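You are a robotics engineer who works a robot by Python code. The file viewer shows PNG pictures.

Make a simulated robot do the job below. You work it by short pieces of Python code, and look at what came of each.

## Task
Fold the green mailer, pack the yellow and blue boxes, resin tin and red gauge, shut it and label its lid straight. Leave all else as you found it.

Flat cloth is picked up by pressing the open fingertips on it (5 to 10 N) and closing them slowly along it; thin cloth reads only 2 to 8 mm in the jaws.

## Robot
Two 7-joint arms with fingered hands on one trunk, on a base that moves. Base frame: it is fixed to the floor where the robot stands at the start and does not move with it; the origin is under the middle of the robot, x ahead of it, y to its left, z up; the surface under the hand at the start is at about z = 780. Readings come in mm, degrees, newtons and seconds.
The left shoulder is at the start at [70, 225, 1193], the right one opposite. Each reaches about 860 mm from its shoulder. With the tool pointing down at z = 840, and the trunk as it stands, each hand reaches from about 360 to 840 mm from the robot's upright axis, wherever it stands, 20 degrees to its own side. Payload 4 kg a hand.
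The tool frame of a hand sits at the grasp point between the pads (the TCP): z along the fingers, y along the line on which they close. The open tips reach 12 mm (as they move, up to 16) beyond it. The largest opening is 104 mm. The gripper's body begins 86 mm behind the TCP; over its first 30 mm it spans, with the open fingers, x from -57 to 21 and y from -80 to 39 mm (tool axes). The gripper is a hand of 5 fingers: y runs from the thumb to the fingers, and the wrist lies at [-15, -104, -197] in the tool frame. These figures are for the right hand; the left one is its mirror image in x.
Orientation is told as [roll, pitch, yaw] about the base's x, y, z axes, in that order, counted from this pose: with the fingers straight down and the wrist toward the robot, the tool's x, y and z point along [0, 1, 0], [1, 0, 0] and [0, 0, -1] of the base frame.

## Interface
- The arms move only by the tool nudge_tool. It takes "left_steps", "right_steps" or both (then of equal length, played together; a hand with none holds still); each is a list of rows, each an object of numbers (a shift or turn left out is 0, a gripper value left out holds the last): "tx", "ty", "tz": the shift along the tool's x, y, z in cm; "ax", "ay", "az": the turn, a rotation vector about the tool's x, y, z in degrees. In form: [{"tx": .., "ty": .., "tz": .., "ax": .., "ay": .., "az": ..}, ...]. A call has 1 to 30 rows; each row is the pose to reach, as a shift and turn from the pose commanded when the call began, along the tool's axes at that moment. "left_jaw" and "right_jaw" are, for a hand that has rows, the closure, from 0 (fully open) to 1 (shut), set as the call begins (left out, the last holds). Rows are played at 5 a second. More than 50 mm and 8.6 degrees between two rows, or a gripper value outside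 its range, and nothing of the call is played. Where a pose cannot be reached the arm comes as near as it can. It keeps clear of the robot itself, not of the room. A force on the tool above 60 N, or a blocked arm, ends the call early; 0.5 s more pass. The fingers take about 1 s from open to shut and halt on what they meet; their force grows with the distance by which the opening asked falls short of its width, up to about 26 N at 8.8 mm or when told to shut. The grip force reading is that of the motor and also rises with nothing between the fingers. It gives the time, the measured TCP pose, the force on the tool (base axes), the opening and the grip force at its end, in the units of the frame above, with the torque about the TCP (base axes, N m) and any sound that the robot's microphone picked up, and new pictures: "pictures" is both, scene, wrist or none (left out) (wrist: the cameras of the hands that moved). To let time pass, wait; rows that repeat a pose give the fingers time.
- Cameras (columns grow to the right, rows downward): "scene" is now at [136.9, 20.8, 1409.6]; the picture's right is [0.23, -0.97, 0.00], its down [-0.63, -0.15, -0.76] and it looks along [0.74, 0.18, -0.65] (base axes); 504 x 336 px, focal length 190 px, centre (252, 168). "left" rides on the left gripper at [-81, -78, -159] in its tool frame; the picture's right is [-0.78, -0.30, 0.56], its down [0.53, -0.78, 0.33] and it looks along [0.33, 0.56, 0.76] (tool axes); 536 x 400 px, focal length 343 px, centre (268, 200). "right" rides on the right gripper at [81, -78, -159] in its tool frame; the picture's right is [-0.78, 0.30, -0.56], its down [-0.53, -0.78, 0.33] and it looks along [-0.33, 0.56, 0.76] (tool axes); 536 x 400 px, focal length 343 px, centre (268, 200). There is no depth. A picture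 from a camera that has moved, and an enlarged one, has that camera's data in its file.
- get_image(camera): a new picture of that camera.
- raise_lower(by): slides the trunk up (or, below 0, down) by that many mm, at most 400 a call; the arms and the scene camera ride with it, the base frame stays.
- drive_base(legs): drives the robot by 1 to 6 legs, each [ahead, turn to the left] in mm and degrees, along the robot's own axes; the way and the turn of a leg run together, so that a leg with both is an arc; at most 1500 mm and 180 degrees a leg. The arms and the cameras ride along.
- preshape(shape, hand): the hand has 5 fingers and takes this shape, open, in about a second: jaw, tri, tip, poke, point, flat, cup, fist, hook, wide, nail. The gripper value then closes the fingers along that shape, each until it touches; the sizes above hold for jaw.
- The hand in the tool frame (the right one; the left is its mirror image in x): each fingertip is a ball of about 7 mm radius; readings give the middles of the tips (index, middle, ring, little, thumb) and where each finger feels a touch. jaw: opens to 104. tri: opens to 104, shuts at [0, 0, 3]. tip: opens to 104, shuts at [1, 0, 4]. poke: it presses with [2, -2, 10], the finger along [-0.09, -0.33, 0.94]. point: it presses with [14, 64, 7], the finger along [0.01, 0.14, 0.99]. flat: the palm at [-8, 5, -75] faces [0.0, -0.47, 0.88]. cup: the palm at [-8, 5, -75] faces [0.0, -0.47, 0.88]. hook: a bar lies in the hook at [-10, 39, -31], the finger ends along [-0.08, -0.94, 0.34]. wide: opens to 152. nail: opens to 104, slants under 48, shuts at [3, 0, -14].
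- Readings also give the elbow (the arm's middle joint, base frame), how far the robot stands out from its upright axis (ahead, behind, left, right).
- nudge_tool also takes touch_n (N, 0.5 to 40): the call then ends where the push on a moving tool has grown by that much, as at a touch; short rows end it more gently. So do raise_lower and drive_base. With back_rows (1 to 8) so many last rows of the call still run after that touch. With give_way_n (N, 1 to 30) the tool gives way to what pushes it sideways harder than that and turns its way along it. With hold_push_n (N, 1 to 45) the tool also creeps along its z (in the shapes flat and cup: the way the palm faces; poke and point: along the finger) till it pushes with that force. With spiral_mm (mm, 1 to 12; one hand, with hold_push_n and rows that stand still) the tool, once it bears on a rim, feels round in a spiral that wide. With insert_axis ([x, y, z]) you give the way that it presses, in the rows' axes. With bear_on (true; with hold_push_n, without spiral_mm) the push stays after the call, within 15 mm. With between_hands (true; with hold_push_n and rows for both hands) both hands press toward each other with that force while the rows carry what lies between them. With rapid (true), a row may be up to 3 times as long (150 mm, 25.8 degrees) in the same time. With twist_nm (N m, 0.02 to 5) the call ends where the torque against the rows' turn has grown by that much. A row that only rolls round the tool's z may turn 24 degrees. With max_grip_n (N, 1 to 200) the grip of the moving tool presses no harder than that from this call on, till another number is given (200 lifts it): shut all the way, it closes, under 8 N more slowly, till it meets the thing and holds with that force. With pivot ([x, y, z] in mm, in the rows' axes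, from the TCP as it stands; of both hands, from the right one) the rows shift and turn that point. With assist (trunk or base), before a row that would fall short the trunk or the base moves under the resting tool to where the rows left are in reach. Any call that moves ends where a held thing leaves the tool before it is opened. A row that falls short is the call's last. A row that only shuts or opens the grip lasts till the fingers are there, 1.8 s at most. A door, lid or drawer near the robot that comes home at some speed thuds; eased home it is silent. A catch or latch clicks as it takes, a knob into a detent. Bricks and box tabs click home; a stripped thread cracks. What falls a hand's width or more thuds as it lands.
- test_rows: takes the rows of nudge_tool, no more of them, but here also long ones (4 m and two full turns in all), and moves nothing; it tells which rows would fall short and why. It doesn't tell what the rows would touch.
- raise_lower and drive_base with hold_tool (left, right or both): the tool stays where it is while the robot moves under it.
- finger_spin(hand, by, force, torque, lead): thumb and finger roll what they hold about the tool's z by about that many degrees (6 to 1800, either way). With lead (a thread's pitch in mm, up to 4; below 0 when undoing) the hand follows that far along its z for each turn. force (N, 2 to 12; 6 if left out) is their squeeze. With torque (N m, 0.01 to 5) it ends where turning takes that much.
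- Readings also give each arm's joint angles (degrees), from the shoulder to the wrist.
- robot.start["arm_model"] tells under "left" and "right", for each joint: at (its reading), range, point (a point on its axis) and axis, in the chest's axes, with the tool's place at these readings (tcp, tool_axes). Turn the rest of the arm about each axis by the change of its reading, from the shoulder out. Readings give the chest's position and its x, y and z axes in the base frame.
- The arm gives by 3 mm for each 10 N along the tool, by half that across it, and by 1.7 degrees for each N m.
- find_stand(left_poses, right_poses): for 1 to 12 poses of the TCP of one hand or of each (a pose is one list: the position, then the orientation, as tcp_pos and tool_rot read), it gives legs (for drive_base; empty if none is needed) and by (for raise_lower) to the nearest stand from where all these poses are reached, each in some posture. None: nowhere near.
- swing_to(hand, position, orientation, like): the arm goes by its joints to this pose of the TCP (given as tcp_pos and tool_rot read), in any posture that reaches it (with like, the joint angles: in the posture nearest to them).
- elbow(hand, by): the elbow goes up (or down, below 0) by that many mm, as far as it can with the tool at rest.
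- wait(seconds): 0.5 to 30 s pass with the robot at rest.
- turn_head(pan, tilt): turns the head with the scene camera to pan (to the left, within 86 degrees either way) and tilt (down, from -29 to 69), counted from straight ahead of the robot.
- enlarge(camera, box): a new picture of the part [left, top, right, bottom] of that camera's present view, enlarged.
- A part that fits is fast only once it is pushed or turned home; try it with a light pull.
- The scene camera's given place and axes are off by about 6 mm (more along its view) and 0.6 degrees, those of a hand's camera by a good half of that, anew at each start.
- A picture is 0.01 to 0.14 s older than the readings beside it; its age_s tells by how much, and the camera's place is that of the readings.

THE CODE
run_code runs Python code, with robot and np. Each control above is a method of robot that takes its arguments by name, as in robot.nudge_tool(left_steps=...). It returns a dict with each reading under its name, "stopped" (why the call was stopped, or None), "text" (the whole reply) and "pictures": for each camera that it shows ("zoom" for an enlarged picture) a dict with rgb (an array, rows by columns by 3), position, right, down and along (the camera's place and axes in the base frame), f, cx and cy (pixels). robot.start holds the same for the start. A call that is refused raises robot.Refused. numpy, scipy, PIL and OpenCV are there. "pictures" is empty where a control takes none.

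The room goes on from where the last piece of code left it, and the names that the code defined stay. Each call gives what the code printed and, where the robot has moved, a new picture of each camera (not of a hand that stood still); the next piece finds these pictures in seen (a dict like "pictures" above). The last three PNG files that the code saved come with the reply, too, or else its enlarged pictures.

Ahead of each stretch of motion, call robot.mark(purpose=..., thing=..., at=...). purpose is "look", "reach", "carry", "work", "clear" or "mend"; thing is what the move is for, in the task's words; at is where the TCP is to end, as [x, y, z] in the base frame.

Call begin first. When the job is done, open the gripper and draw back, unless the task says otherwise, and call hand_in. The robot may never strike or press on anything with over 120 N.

Request:
begin()

```text
The code runs in /workdir/runs/start0.
t: 0.0
left_tcp_pos: [543.0, 295.5, 980.2]
left_tool_rot: [-0.1, -0.1, 0.0]
left_force: [0.4, 0.4, -0.2]
left_wrist_torque: [0.02, -0.02, -0.01]
left_grip_width: 103.9
left_grasp_force: 0.1
left_shape: jaw
left_fingertips: [[-6.0, 58.1, 2.8], [11.5, 59.0, 3.3], [27.5, 60.7, 0.1], [42.8, 57.0, -19.1], [0.2, -58.5, 2.0]]
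left_joint angles: [31.0, 31.6, -6.2, 115.0, 31.3, -102.3, 18.1]
left_elbow: [229.9, 395.7, 960.5]
right_tcp_pos: [504.7, -163.6, 972.7]
right_tool_rot: [-0.1, 0.0, 0.0]
right_force: [-0.3, -0.5, 0.4]
right_wrist_torque: [0.01, 0.01, 0.0]
right_grip_width: 104.0
right_grasp_force: 0.0
right_shape: jaw
right_fingertips: [[6.3, 57.6, 3.0], [-11.4, 59.0, 3.5], [-27.5, 59.2, 0.7], [-42.8, 56.9, -18.6], [0.3, -59.0, 1.6]]
right_joint angles: [28.8, 7.4, -14.0, 124.4, 5.6, -114.5, 17.3]
right_elbow: [245.6, -260.7, 917.8]
trunk travel left (down, up): [-688.0, 252.0]
robot x, y, heading: [-1.1, -0.7, 0.0]
stands out: [619.0, 270.0, 470.0, 322.0]
chest position: [-0.3, -0.5, 1191.6]
chest axes: [[1.0, 0.0, -0.0002], [0.0, 1.0, -0.0001], [0.0002, 0.0001, 1.0]]
head pan, tilt: [13.4, 40.6]
at 0 s; pictures: scene, right, left
```

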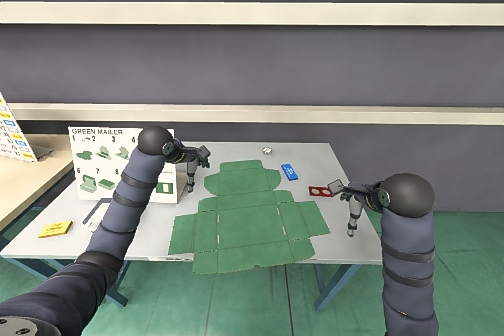

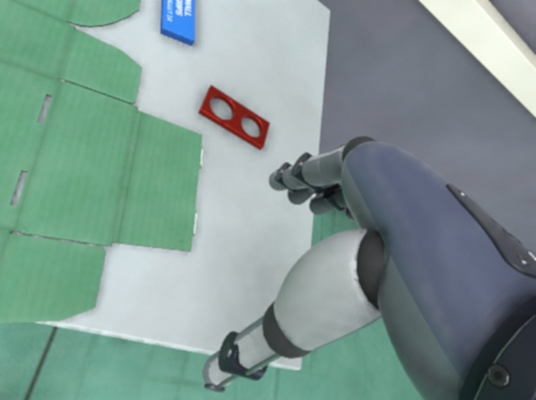

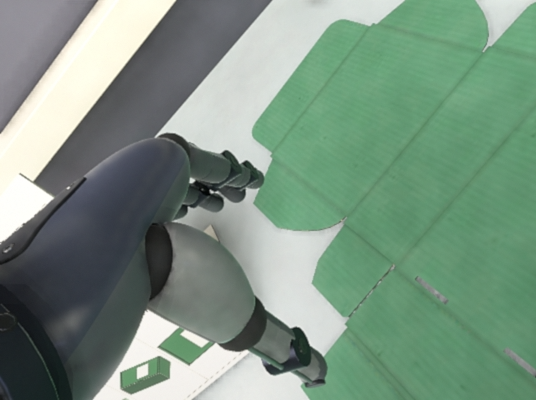

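```python
from PIL import Image
import json
print(robot.start.keys())
print(robot.start['arm_model'])
def sv(p,name):
    Image.fromarray(p['rgb']).save(name)
r=robot.enlarge(camera='scene',box=[60,115,195,210]); sv(r['pictures']['zoom'],'a.png'); print(r['text'])
r=robot.enlarge(camera='scene',box=[160,140,345,280]); sv(r['pictures']['zoom'],'b.png')
r=robot.enlarge(camera='scene',box=[0,170,160,275]); sv(r['pictures']['zoom'],'c.png')
```

```text
dict_keys(['stopped', 'text', 't', 'left_tcp_pos', 'left_tool_rot', 'left_force', 'left_wrist_torque', 'left_grip_width', 'left_grasp_force', 'left_shape', 'left_fingertips', 'left_joint angles', 'left_elbow', 'right_tcp_pos', 'right_tool_rot', 'right_force', 'right_wrist_torque', 'right_grip_width', 'right_grasp_force', 'right_shape', 'right_fingertips', 'right_joint angles', 'right_elbow', 'trunk travel left (down, up)', 'robot x, y, heading', 'stands out', 'chest position', 'chest axes', 'head pan, tilt', 'pictures', 'arm_model'])
{'left': {'at': [31.0, 31.61, -6.17, 114.97, 31.26, -102.27, 18.13], 'range': [[-66.0, 170.0], [-23.0, 147.0], [-147.0, 147.0], [2.0, 144.0], [-164.0, 164.0], [-115.0, 115.0], [-172.0, 172.0]], 'point': [[69.8, 154.9, 0.1], [69.8, 224.9, 0.1], [113.2, 276.8, -72.2], [232.2, 396.1, -231.5], [308.5, 374.6, -168.5], [437.8, 310.5, -14.9], [470.9, 310.5, -58.8]], 'axis': [[0.0, -1.0, -0.0001], [0.8571, 0.0, 0.5151], [-0.4387, -0.5242, 0.7299], [0.1764, -0.8467, -0.502], [-0.6136, 0.3042, -0.7287], [-0.2486, -0.9503, -0.1874], [-0.602, 0.0, 0.7985]], 'slides': [False, False, False, False, False, False, False], 'tcp': [542.3, 295.5, -212.2], 'tool_axes': [[0.0001, 1.0, 0.0001], [1.0, -0.0001, 0.0002], [0.0002, 0.0001, -1.0]]}, 'right': {'at': [28.76, 7.36, -14.01, 124.43, 5.57, -114.52, 17.29], 'range':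 [[-66.0, 170.0], [-23.0, 147.0], [-147.0, 147.0], [2.0, 144.0], [-164.0, 164.0], [-115.0, 115.0], [-172.0, 172.0]], 'point': [[69.8, -155.1, 0.1], [69.8, -225.1, 0.1], [117.1, -237.8, -86.0], [244.6, -262.6, -278.0], [306.3, -235.1, -202.6], [399.9, -178.1, -22.6], [433.0, -178.1, -66.5]], 'axis': [[0.0, -1.0, -0.0001], [-0.8765, 0.0, -0.4813], [0.4774, -0.1281, -0.8693], [0.1524, -0.9623, 0.2255], [0.444, 0.2705, 0.8542], [0.2374, -0.9548, 0.179], [0.6019, 0.0, -0.7986]], 'slides': [False, False, False, False, False, False, False], 'tcp': [504.4, -163.1, -219.8], 'tool_axes': [[0.0, 1.0, 0.0], [1.0, 0.0, 0.0001], [0.0001, 0.0, -1.0]]}}
3.54 times; it has an f, cx and cy of its own
at 0 s; pictures: a.png, b.png, c.png
```

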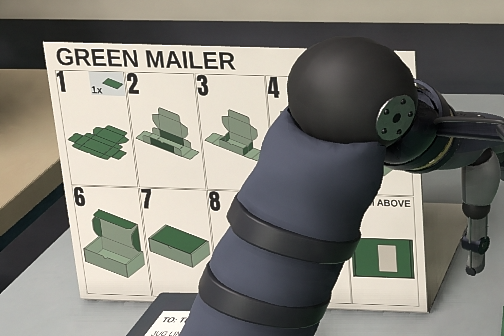

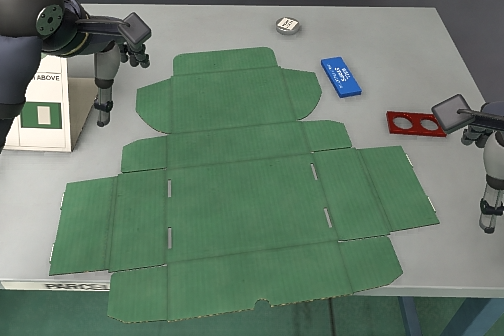

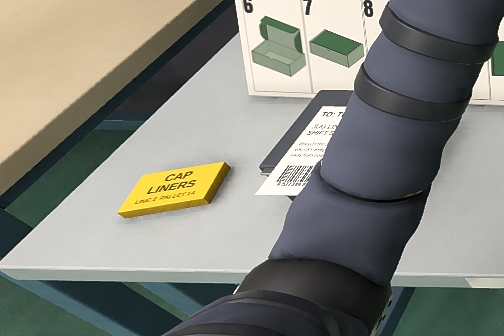

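```python
import cv2
from scipy.spatial.transform import Rotation as Rot
def ray(p,u,v):
    d=np.array(p['along'])+np.array(p['right'])*(u-p['cx'])/p['f']+np.array(p['down'])*(v-p['cy'])/p['f']
    return np.array(p['position'],float),d/np.linalg.norm(d)
def onz(p,u,v,z=780):
    o,d=ray(p,u,v); return o+d*(z-o[2])/d[2]
def proj(p,X):
    X=np.array(X,float)-np.array(p['position']); z=X@np.array(p['along'])
    return np.array([p['cx']+p['f']*(X@np.array(p['right']))/z,p['cy']+p['f']*(X@np.array(p['down']))/z])
def zoom(cam,box,name=None,up=2):
    p=robot.enlarge(camera=cam,box=box)['pictures']['zoom']
    if name:
        im=Image.fromarray(p['rgb']); im=im.resize((im.width*up,im.height*up),Image.LANCZOS); im.save(name)
    return p
p1=zoom('scene',[64,122,127,166],'a.png')
p2=zoom('scene',[64,160,127,204],'b.png')
p3=zoom('scene',[130,160,193,204],'c.png')
print({k:v for k,v in p1.items() if k!='rgb'})
```

```text
{'position': array([ 136.9,   20.8, 1409.6]), 'right': array([ 0.2321, -0.9727,  0.    ]), 'down': array([-0.6325, -0.1509, -0.7597]), 'along': array([ 0.739 ,  0.1763, -0.6503]), 'f': 1448.5, 'cx': 1447.1, 'cy': 351.3, 'age_s': 0.028}
at 0 s; pictures: a.png, b.png, c.png
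```

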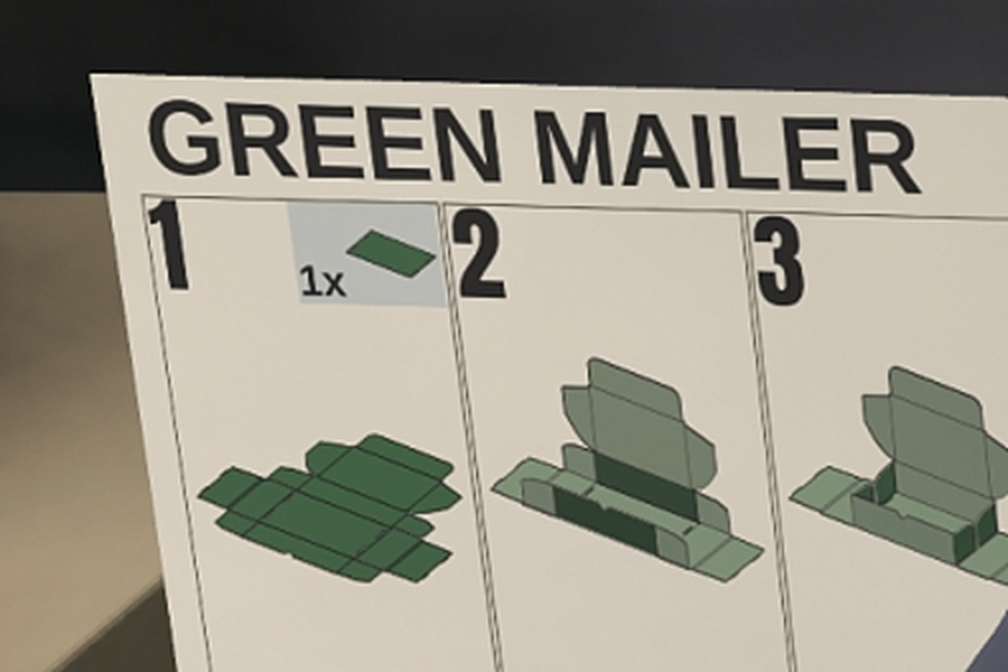

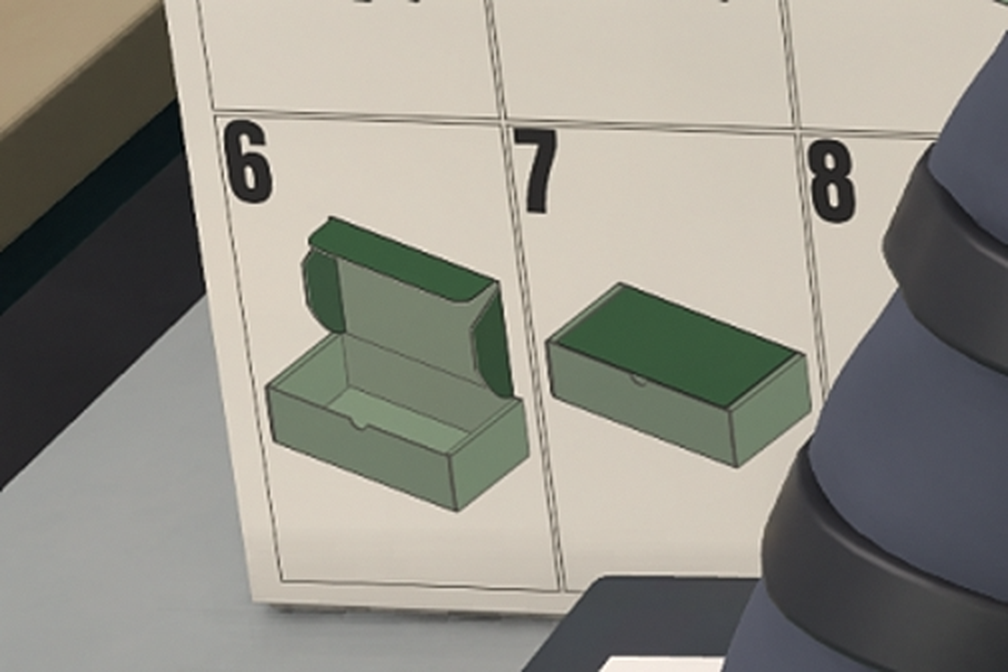

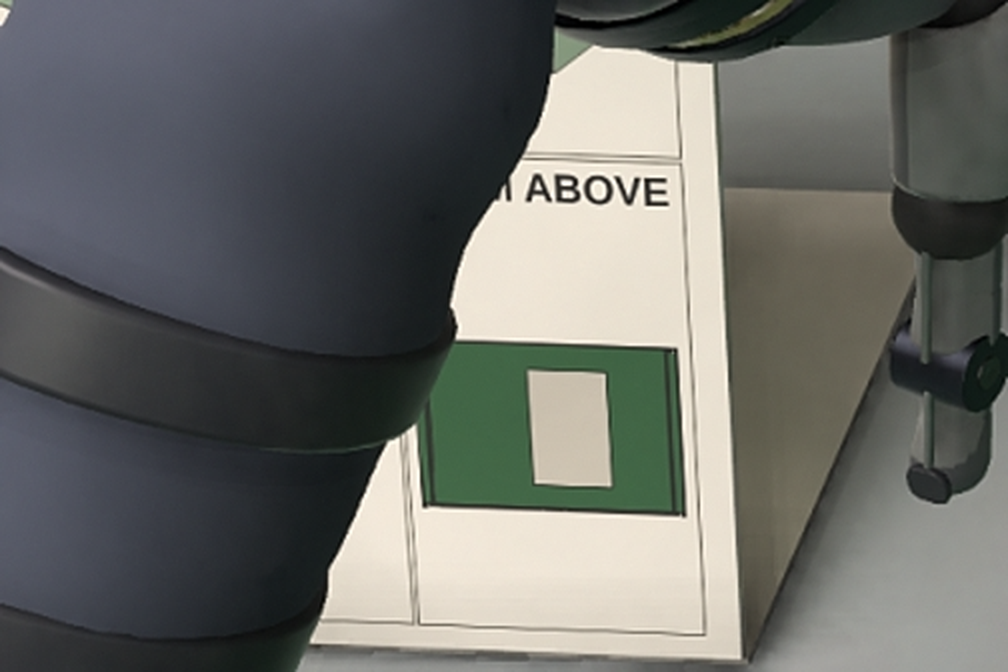

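```python
def ortho(ps,x0,x1,y0,y1,z=783,s=2.0):
    # image: up = +x, left = +y
    H=int((x1-x0)*s);W=int((y1-y0)*s)
    xs=x1-(np.arange(H)+.5)/s; ys=y1-(np.arange(W)+.5)/s
    X,Y=np.meshgrid(xs,ys,indexing='ij')
    out=np.zeros((H,W,3),np.uint8)
    for p in ps:
        P=np.stack([X,Y,np.full_like(X,z)],-1)-np.array(p['position'])
        zz=P@np.array(p['along'])
        u=p['cx']+p['f']*(P@np.array(p['right']))/zz-0.5; v=p['cy']+p['f']*(P@np.array(p['down']))/zz-0.5
        h,w=p['rgb'].shape[:2]
        m=(u>=0)&(u<=w-1)&(v>=0)&(v<=h-1)&(zz>0)
        im=cv2.remap(p['rgb'],u.astype(np.float32),v.astype(np.float32),cv2.INTER_CUBIC)
        out[m]=im[m]
    return out
def grid(im,x0,x1,y0,y1,s=2.0,step=50):
    im=im.copy()
    for x in range(int(np.ceil(x0/step)*step),int(x1)+1,step):
        r=int(round((x1-x)*s)); cv2.line(im,(0,r),(12,r),(255,0,0),1); cv2.putText(im,str(x),(14,r+4),cv2.FONT_HERSHEY_SIMPLEX,0.4,(255,0,0),1)
        for y in range(int(np.ceil(y0/step)*step),int(y1)+1,step):
            c=int(round((y1-y)*s)); cv2.drawMarker(im,(c,r),(255,0,0),cv2.MARKER_CROSS,6,1)
    for y in range(int(np.ceil(y0/step)*step),int(y1)+1,step):
        c=int(round((y1-y)*s)); cv2.line(im,(c,0),(c,12),(255,0,0),1); cv2.putText(im,str(y),(c-12,24),cv2.FONT_HERSHEY_SIMPLEX,0.4,(255,0,0),1)
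    return im
def tiles(cam,box,tw=84,th=56):
    ps=[]
    u=box[0]
    while u<box[2]:
        v=box[1]
        while v<box[3]:
            ps.append(robot.enlarge(camera=cam,box=[u,v,u+tw,v+th])['pictures']['zoom']); v+=th-4
        u+=tw-4
    return ps
ps0=tiles('scene',[160,135,340,280])
print(len(ps0))
ext=(330,960,-220,430)
im=ortho(ps0,*ext,z=783,s=2)
Image.fromarray(grid(im,*ext)).save('a.png')
```

```text
9
at 0 s; pictures: a.png
```

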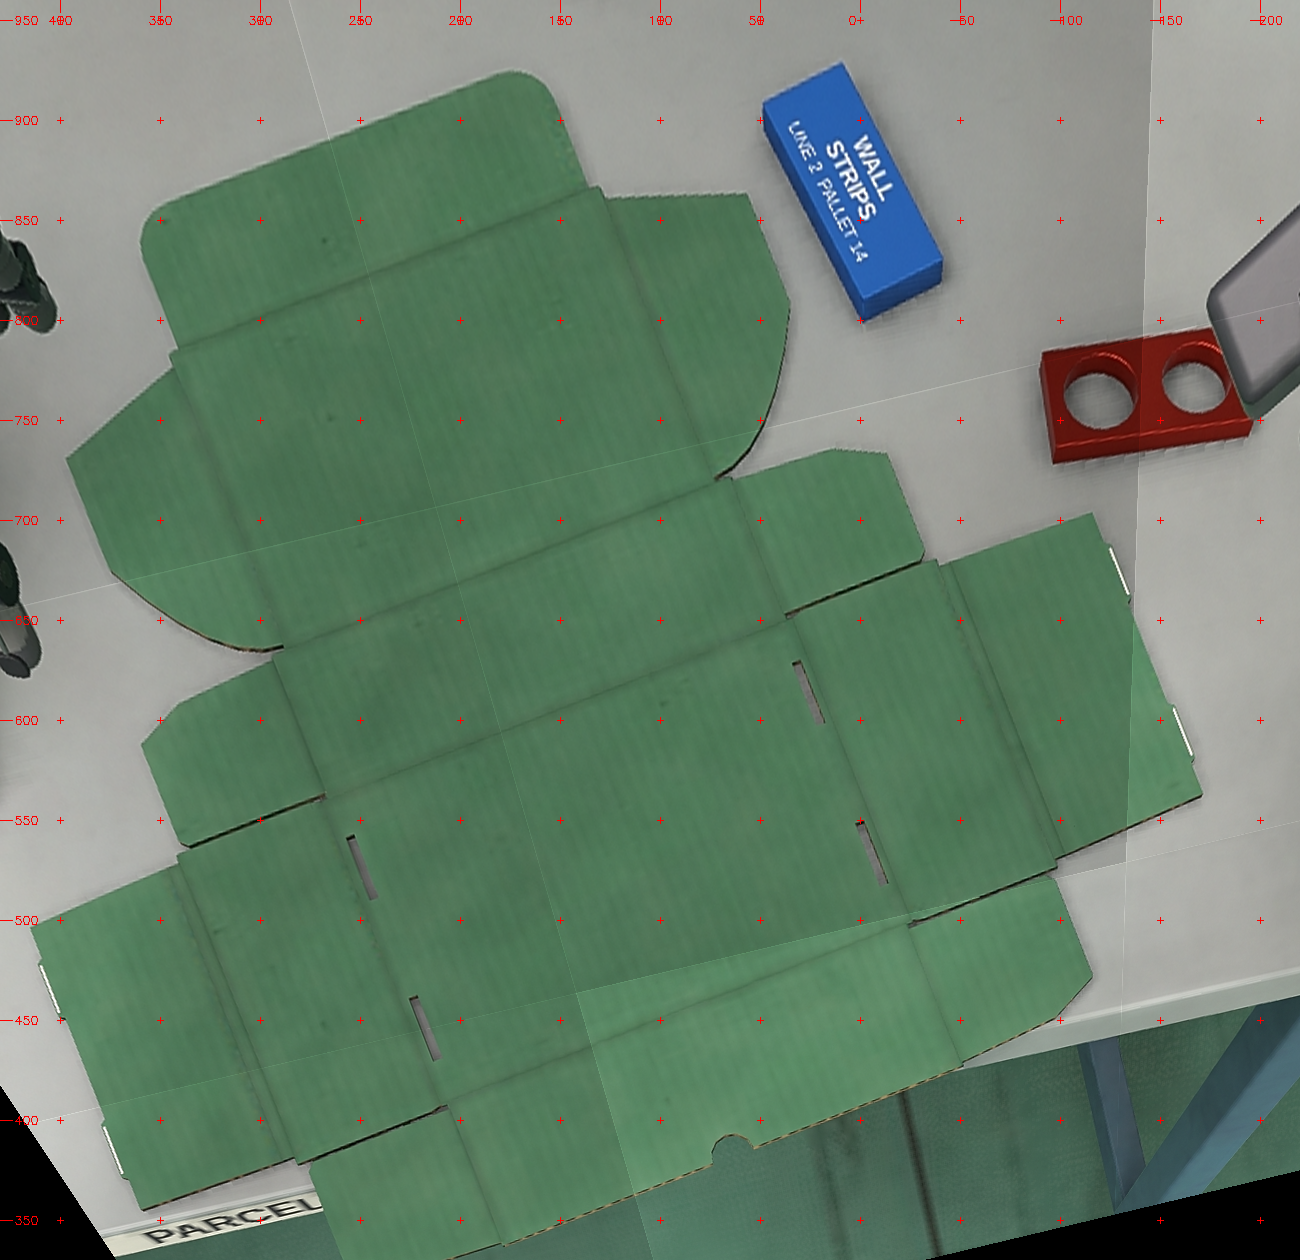

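```python
pr=robot.get_image(camera='right')['pictures']['right']; pl=robot.get_image(camera='left')['pictures']['left']
pr0,pl0=pr,pl
ext=(330,960,-220,430)
Image.fromarray(grid(ortho([pr],*ext,z=783,s=2),*ext)).save('a.png')
Image.fromarray(grid(ortho([pl],*ext,z=783,s=2),*ext)).save('b.png')
psall=tiles('scene',[0,110,420,300],126,84)
ext2=(200,1200,-450,1000)
Image.fromarray(grid(ortho(psall,*ext2,z=780,s=1),*ext2,s=1,step=100)).save('c.png')
```

```text
Traceback (most recent call last):
  File "code4", line 7, in <module>
    psall=tiles('scene',[0,110,420,300],126,84)
  File "code3", line 32, in tiles
    ps.append(robot.enlarge(camera=cam,box=[u,v,u+tw,v+th])['pictures']['zoom']); v+=th-4
              ~~~~~~~~~~~~~^^^^^^^^^^^^^^^^^^^^^^^^^^^^^^^^
Refused: 354 is not a number from 0 to 336
at 0 s; pictures: a.png, b.png
```

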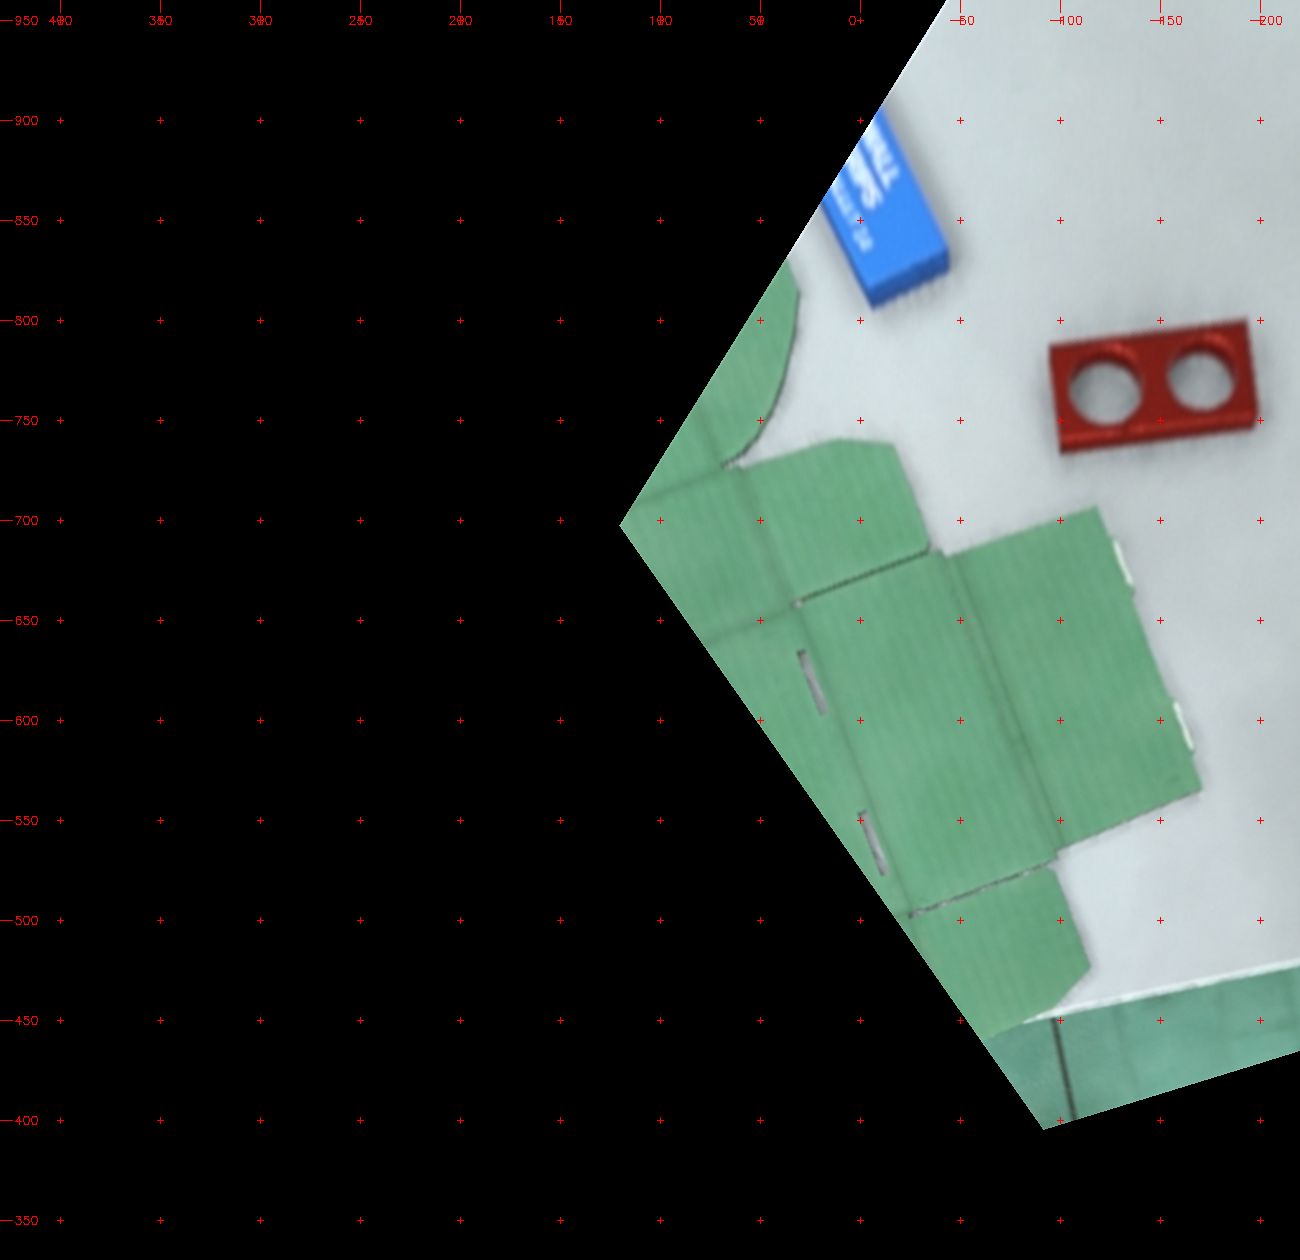

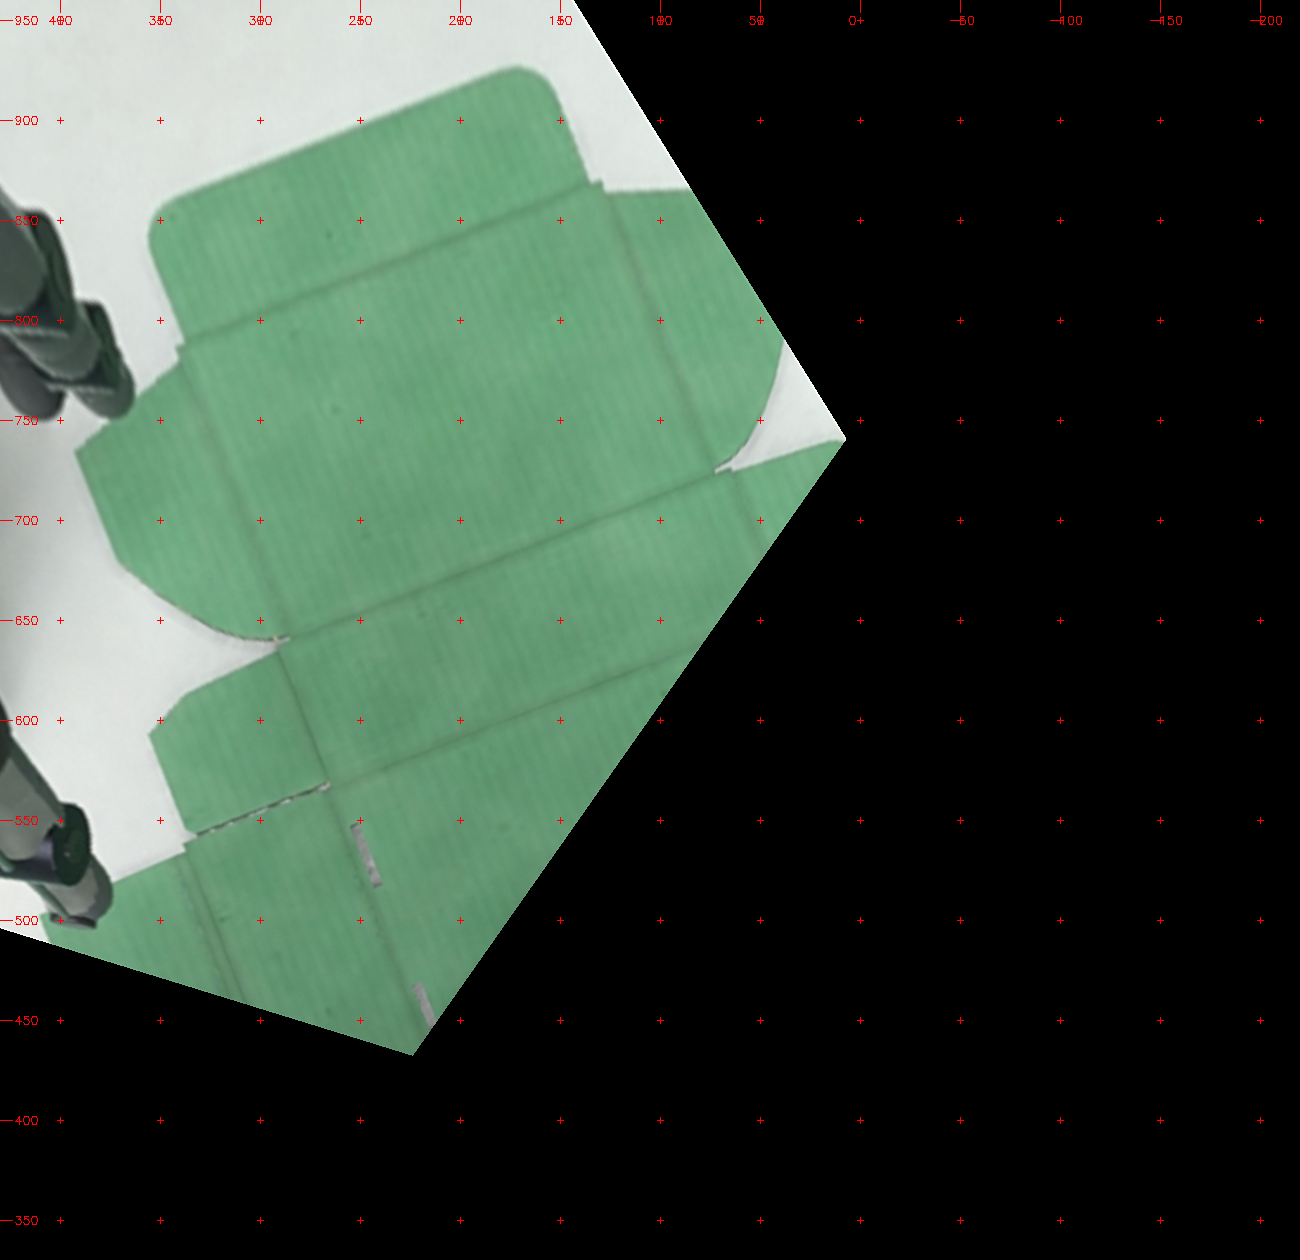

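```python
def tiles(cam,box,tw=84,th=56):
    ps=[];W,H=(504,336) if cam=='scene' else (536,400)
    u=box[0]
    while u<box[2]:
        v=box[1]
        while v<box[3]:
            uu=min(u,W-tw);vv=min(v,H-th)
            ps.append(robot.enlarge(camera=cam,box=[uu,vv,uu+tw,vv+th])['pictures']['zoom']); v+=th-4
        u+=tw-4
    return ps
psall=tiles('scene',[0,110,420,300],126,84)
ext2=(150,1200,-450,1000)
Image.fromarray(grid(ortho(psall,*ext2,z=780,s=1),*ext2,s=1,step=100)).save('a.png')
zoom('scene',[245,138,308,182],'b.png')
zoom('scene',[60,190,144,246],'c.png')
```

```text
at 0 s; pictures: a.png, b.png, c.png
```

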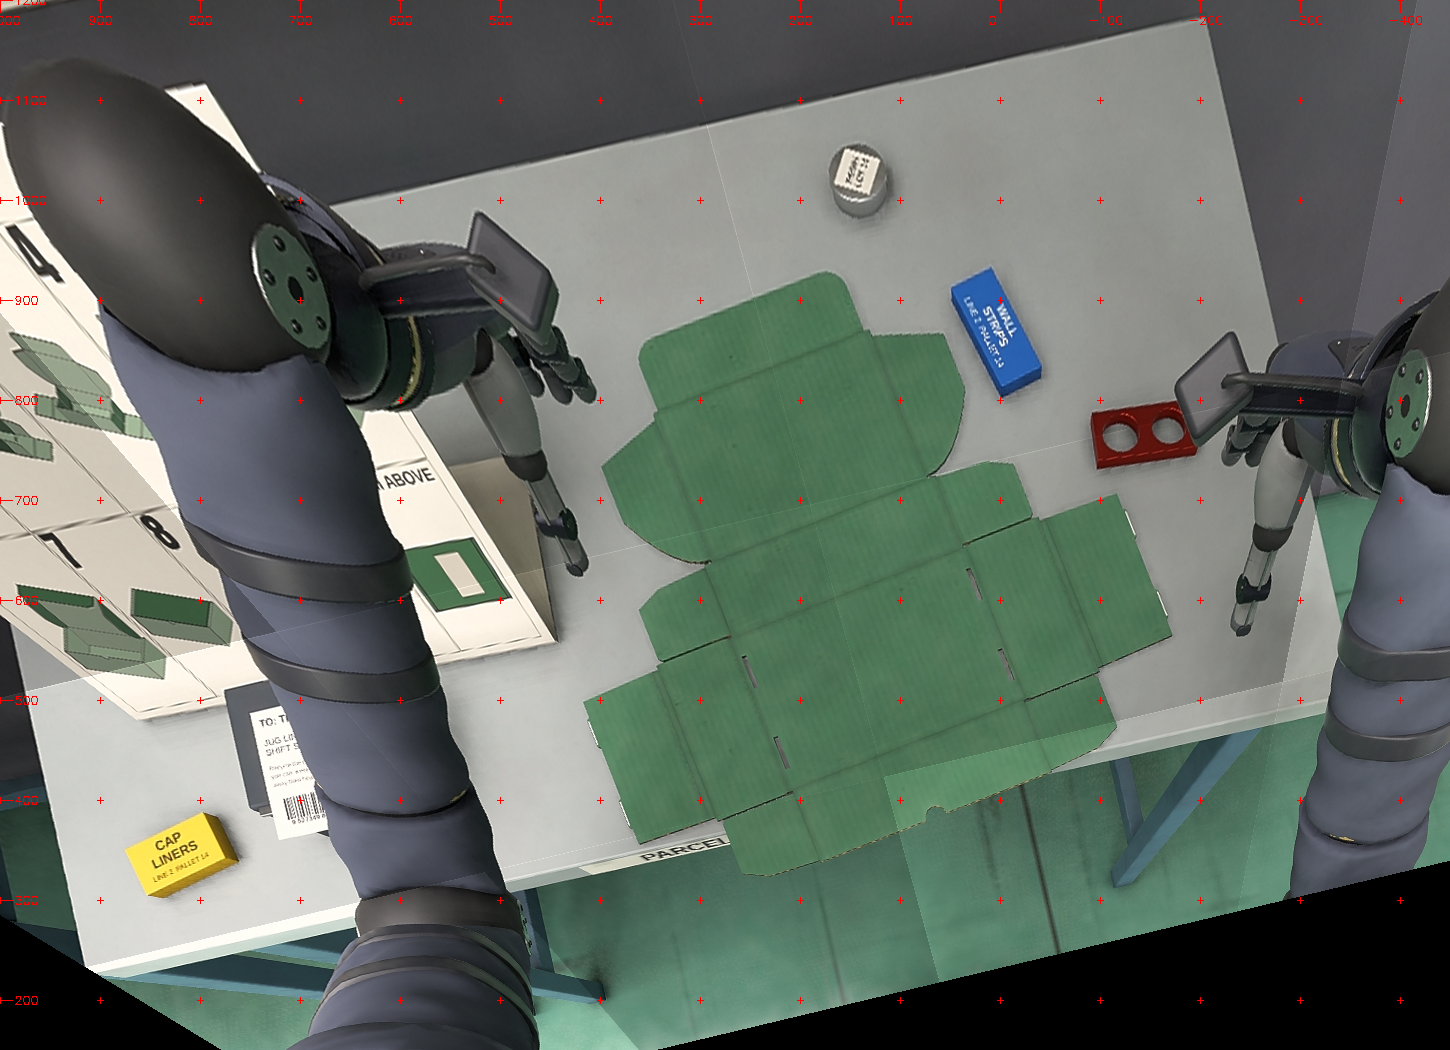

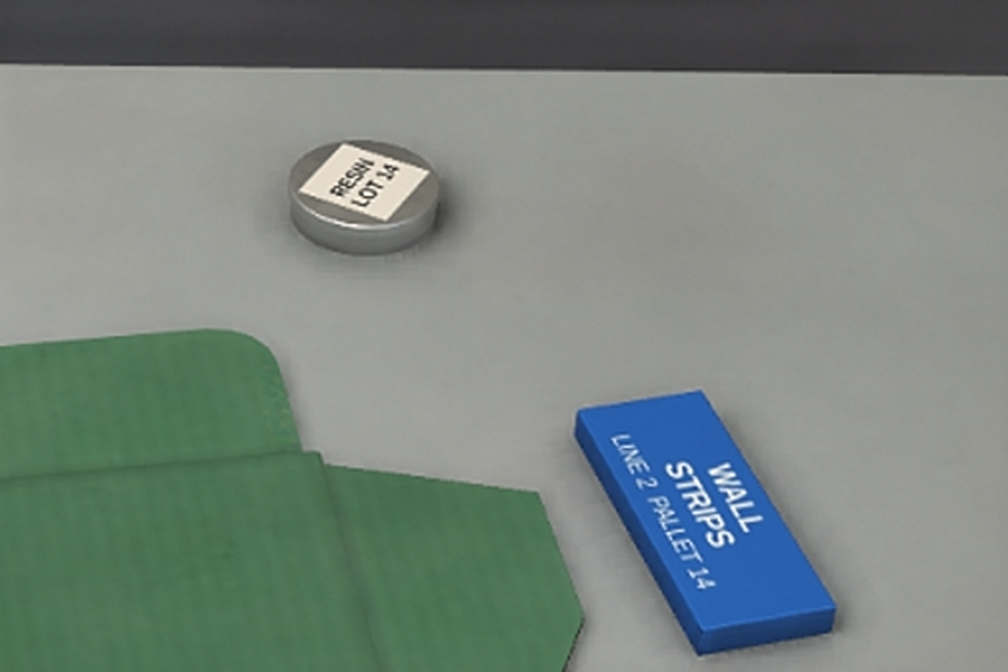

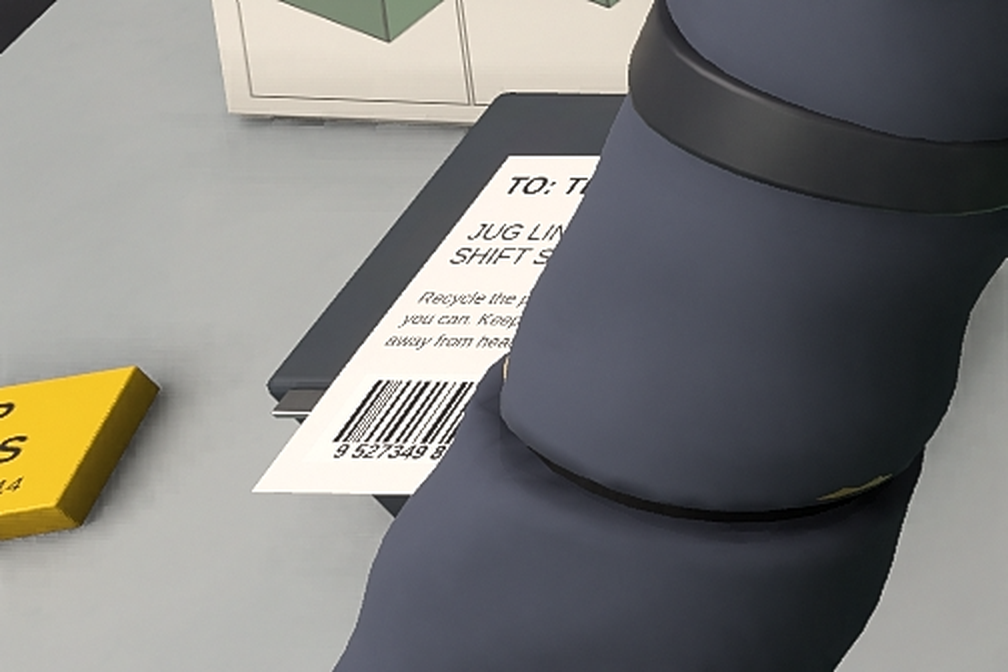

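```python
zoom('right',[130,110,230,185],'a.png')
zoom('right',[60,200,220,330],'b.png')
zoom('scene',[160,235,223,280],'c.png')
```

```text
at 0 s; pictures: a.png, b.png, c.png
```

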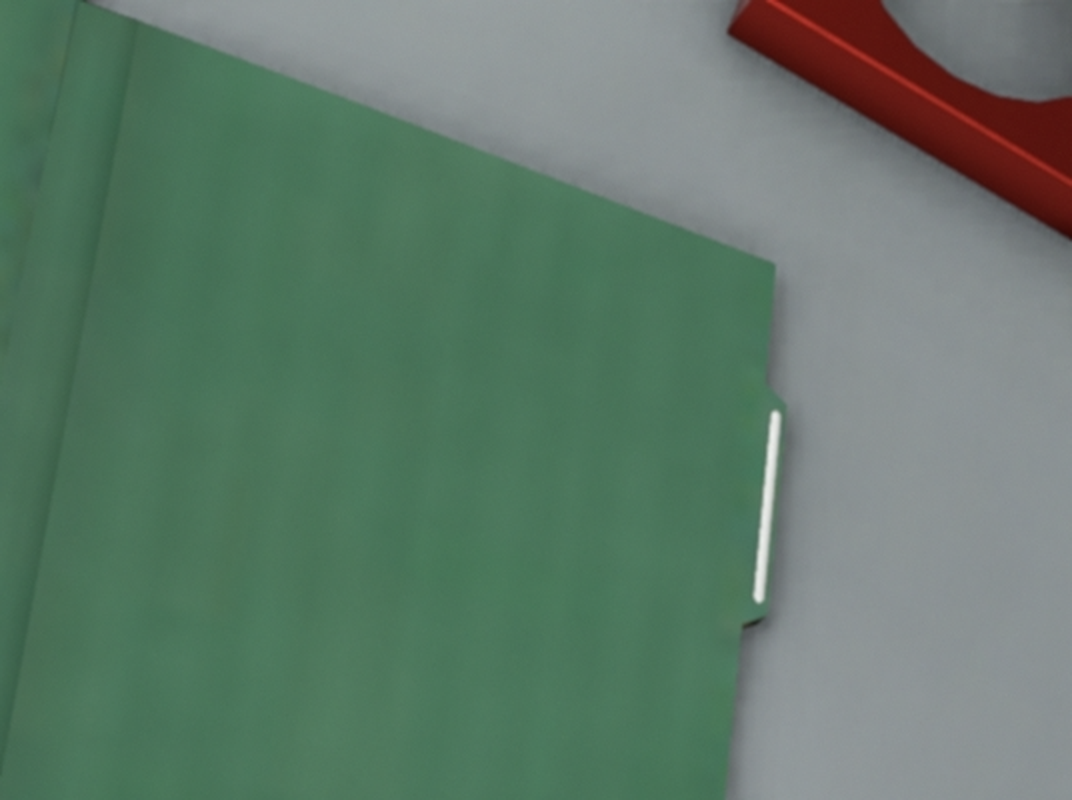

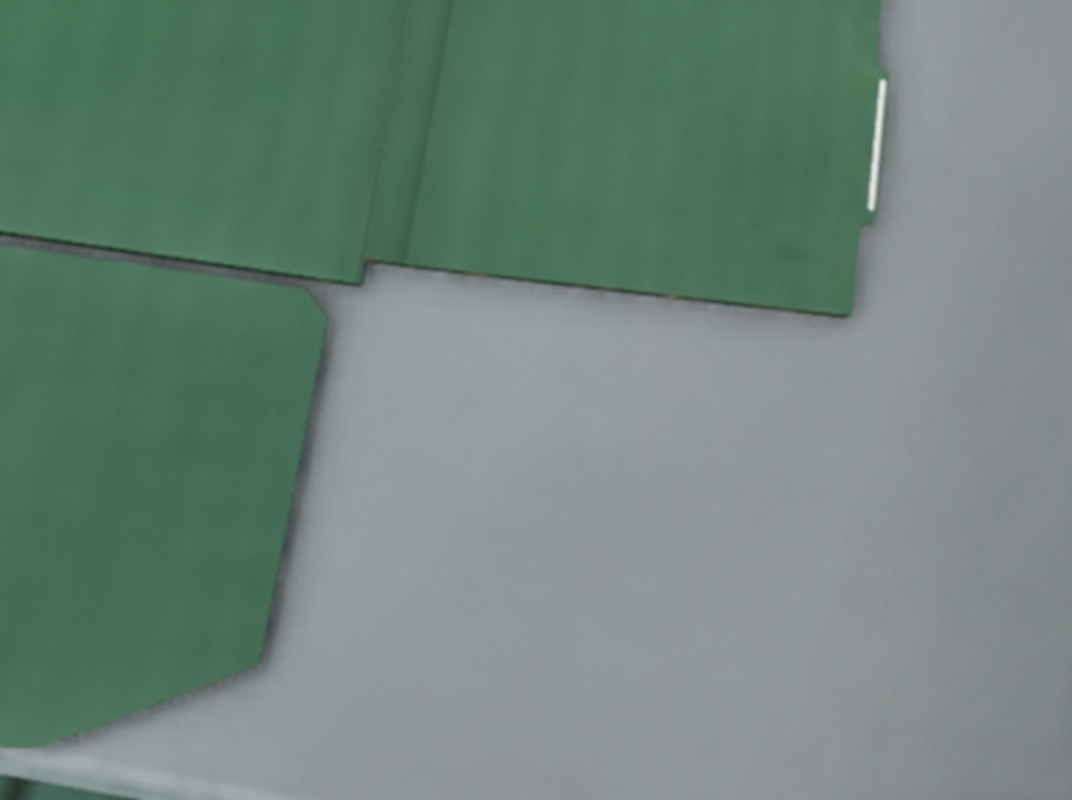

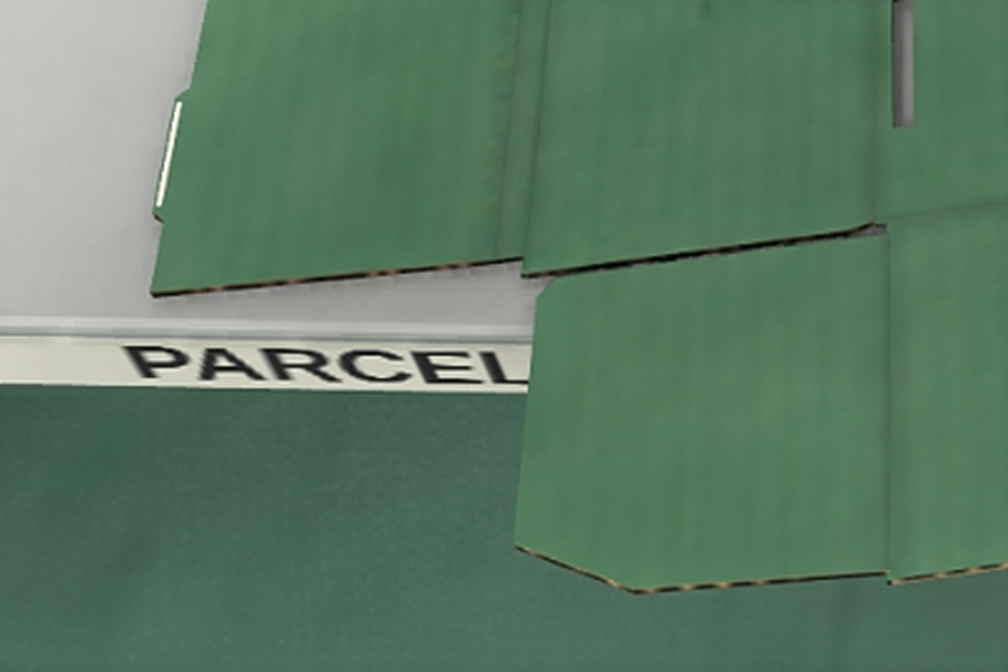

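```python
def Rz(a):
    a=np.radians(a);c,s=np.cos(a),np.sin(a);return np.array([[c,-s,0],[s,c,0],[0,0,1]])
def orthoB(ps,C,yaw,ext,z=783,s=2.0):
    x0,x1,y0,y1=ext
    H=int((x1-x0)*s);W=int((y1-y0)*s)
    xs=x1-(np.arange(H)+.5)/s; ys=y1-(np.arange(W)+.5)/s
    X,Y=np.meshgrid(xs,ys,indexing='ij')
    Pw=np.stack([X,Y,np.zeros_like(X)],-1)@Rz(yaw).T+np.array([C[0],C[1],z])
    out=np.zeros((H,W,3),np.uint8)
    for p in ps:
        P=Pw-np.array(p['position'])
        zz=P@np.array(p['along'])
        u=p['cx']+p['f']*(P@np.array(p['right']))/zz-0.5; v=p['cy']+p['f']*(P@np.array(p['down']))/zz-0.5
        h,w=p['rgb'].shape[:2]
        m=(u>=0)&(u<=w-1)&(v>=0)&(v<=h-1)&(zz>0)
        im=cv2.remap(p['rgb'],u.astype(np.float32),v.astype(np.float32),cv2.INTER_CUBIC)
        out[m]=im[m]
    return out
ext=(-200,420,-320,320)
im=orthoB(ps0,(529.7,121),21.1,ext,s=2)
im=np.clip((im.astype(float)-40)*1.6,0,255).astype(np.uint8)
Image.fromarray(grid(im,*ext)).save('a.png')
```

```text
at 0 s; pictures: a.png
```

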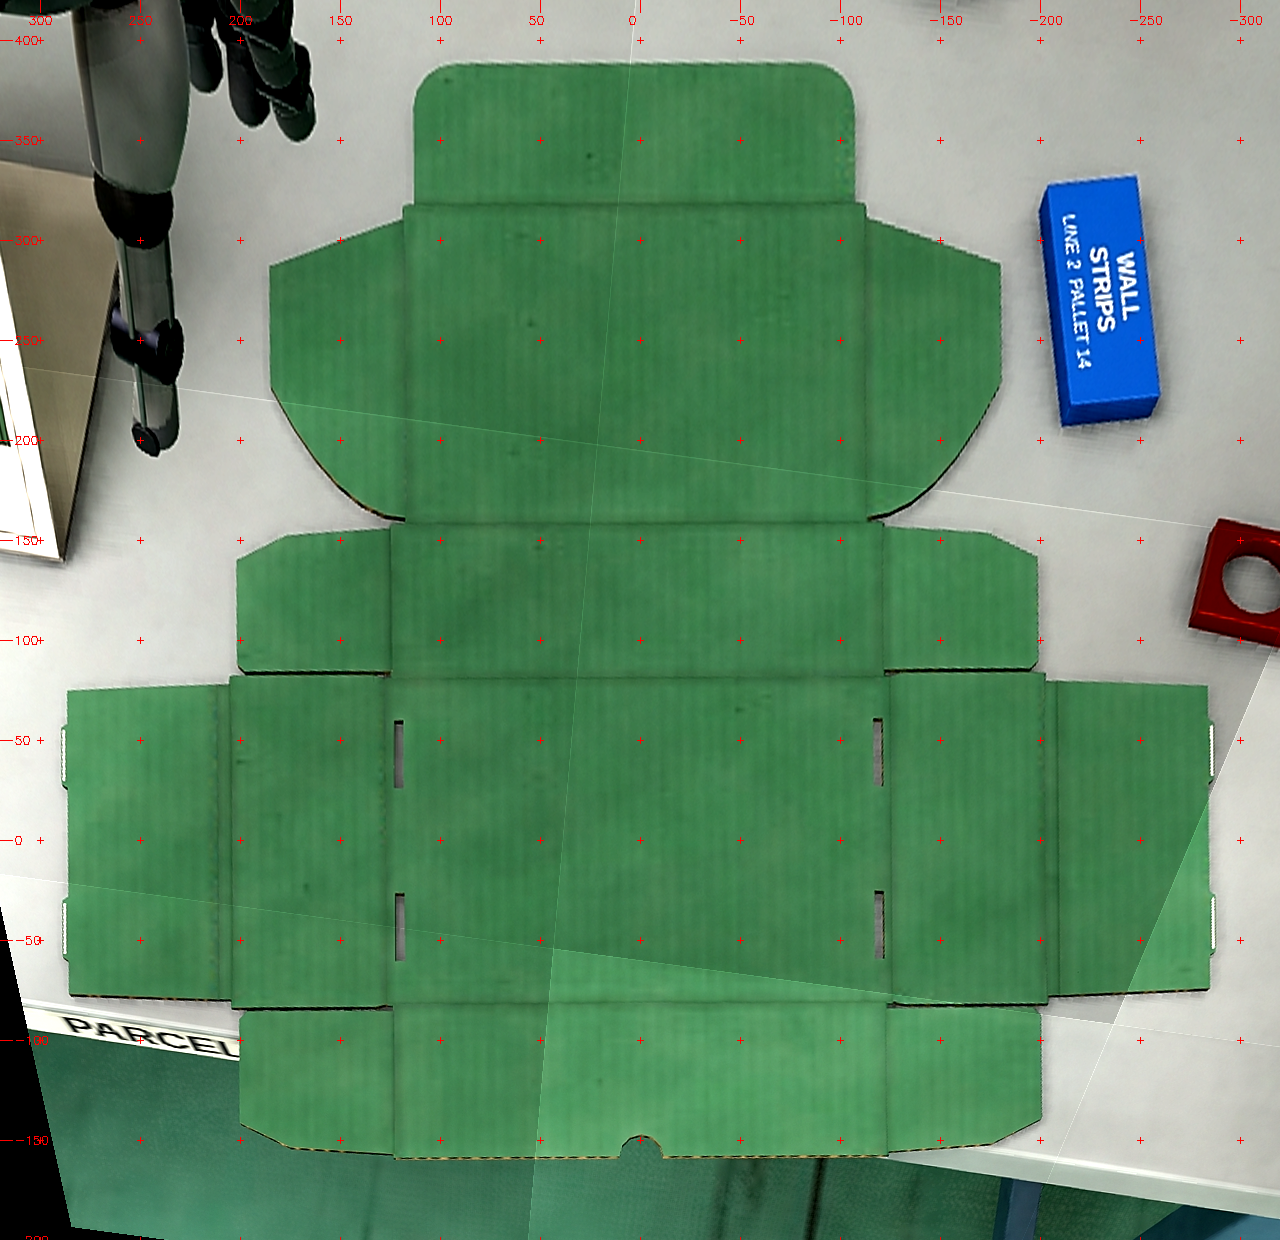

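```python
zoom('scene',[325,175,395,240],'a.png')
zoom('right',[180,290,320,400],'b.png')
zoom('right',[255,125,385,225],'c.png')
```

```text
at 0 s; pictures: a.png, b.png, c.png
```

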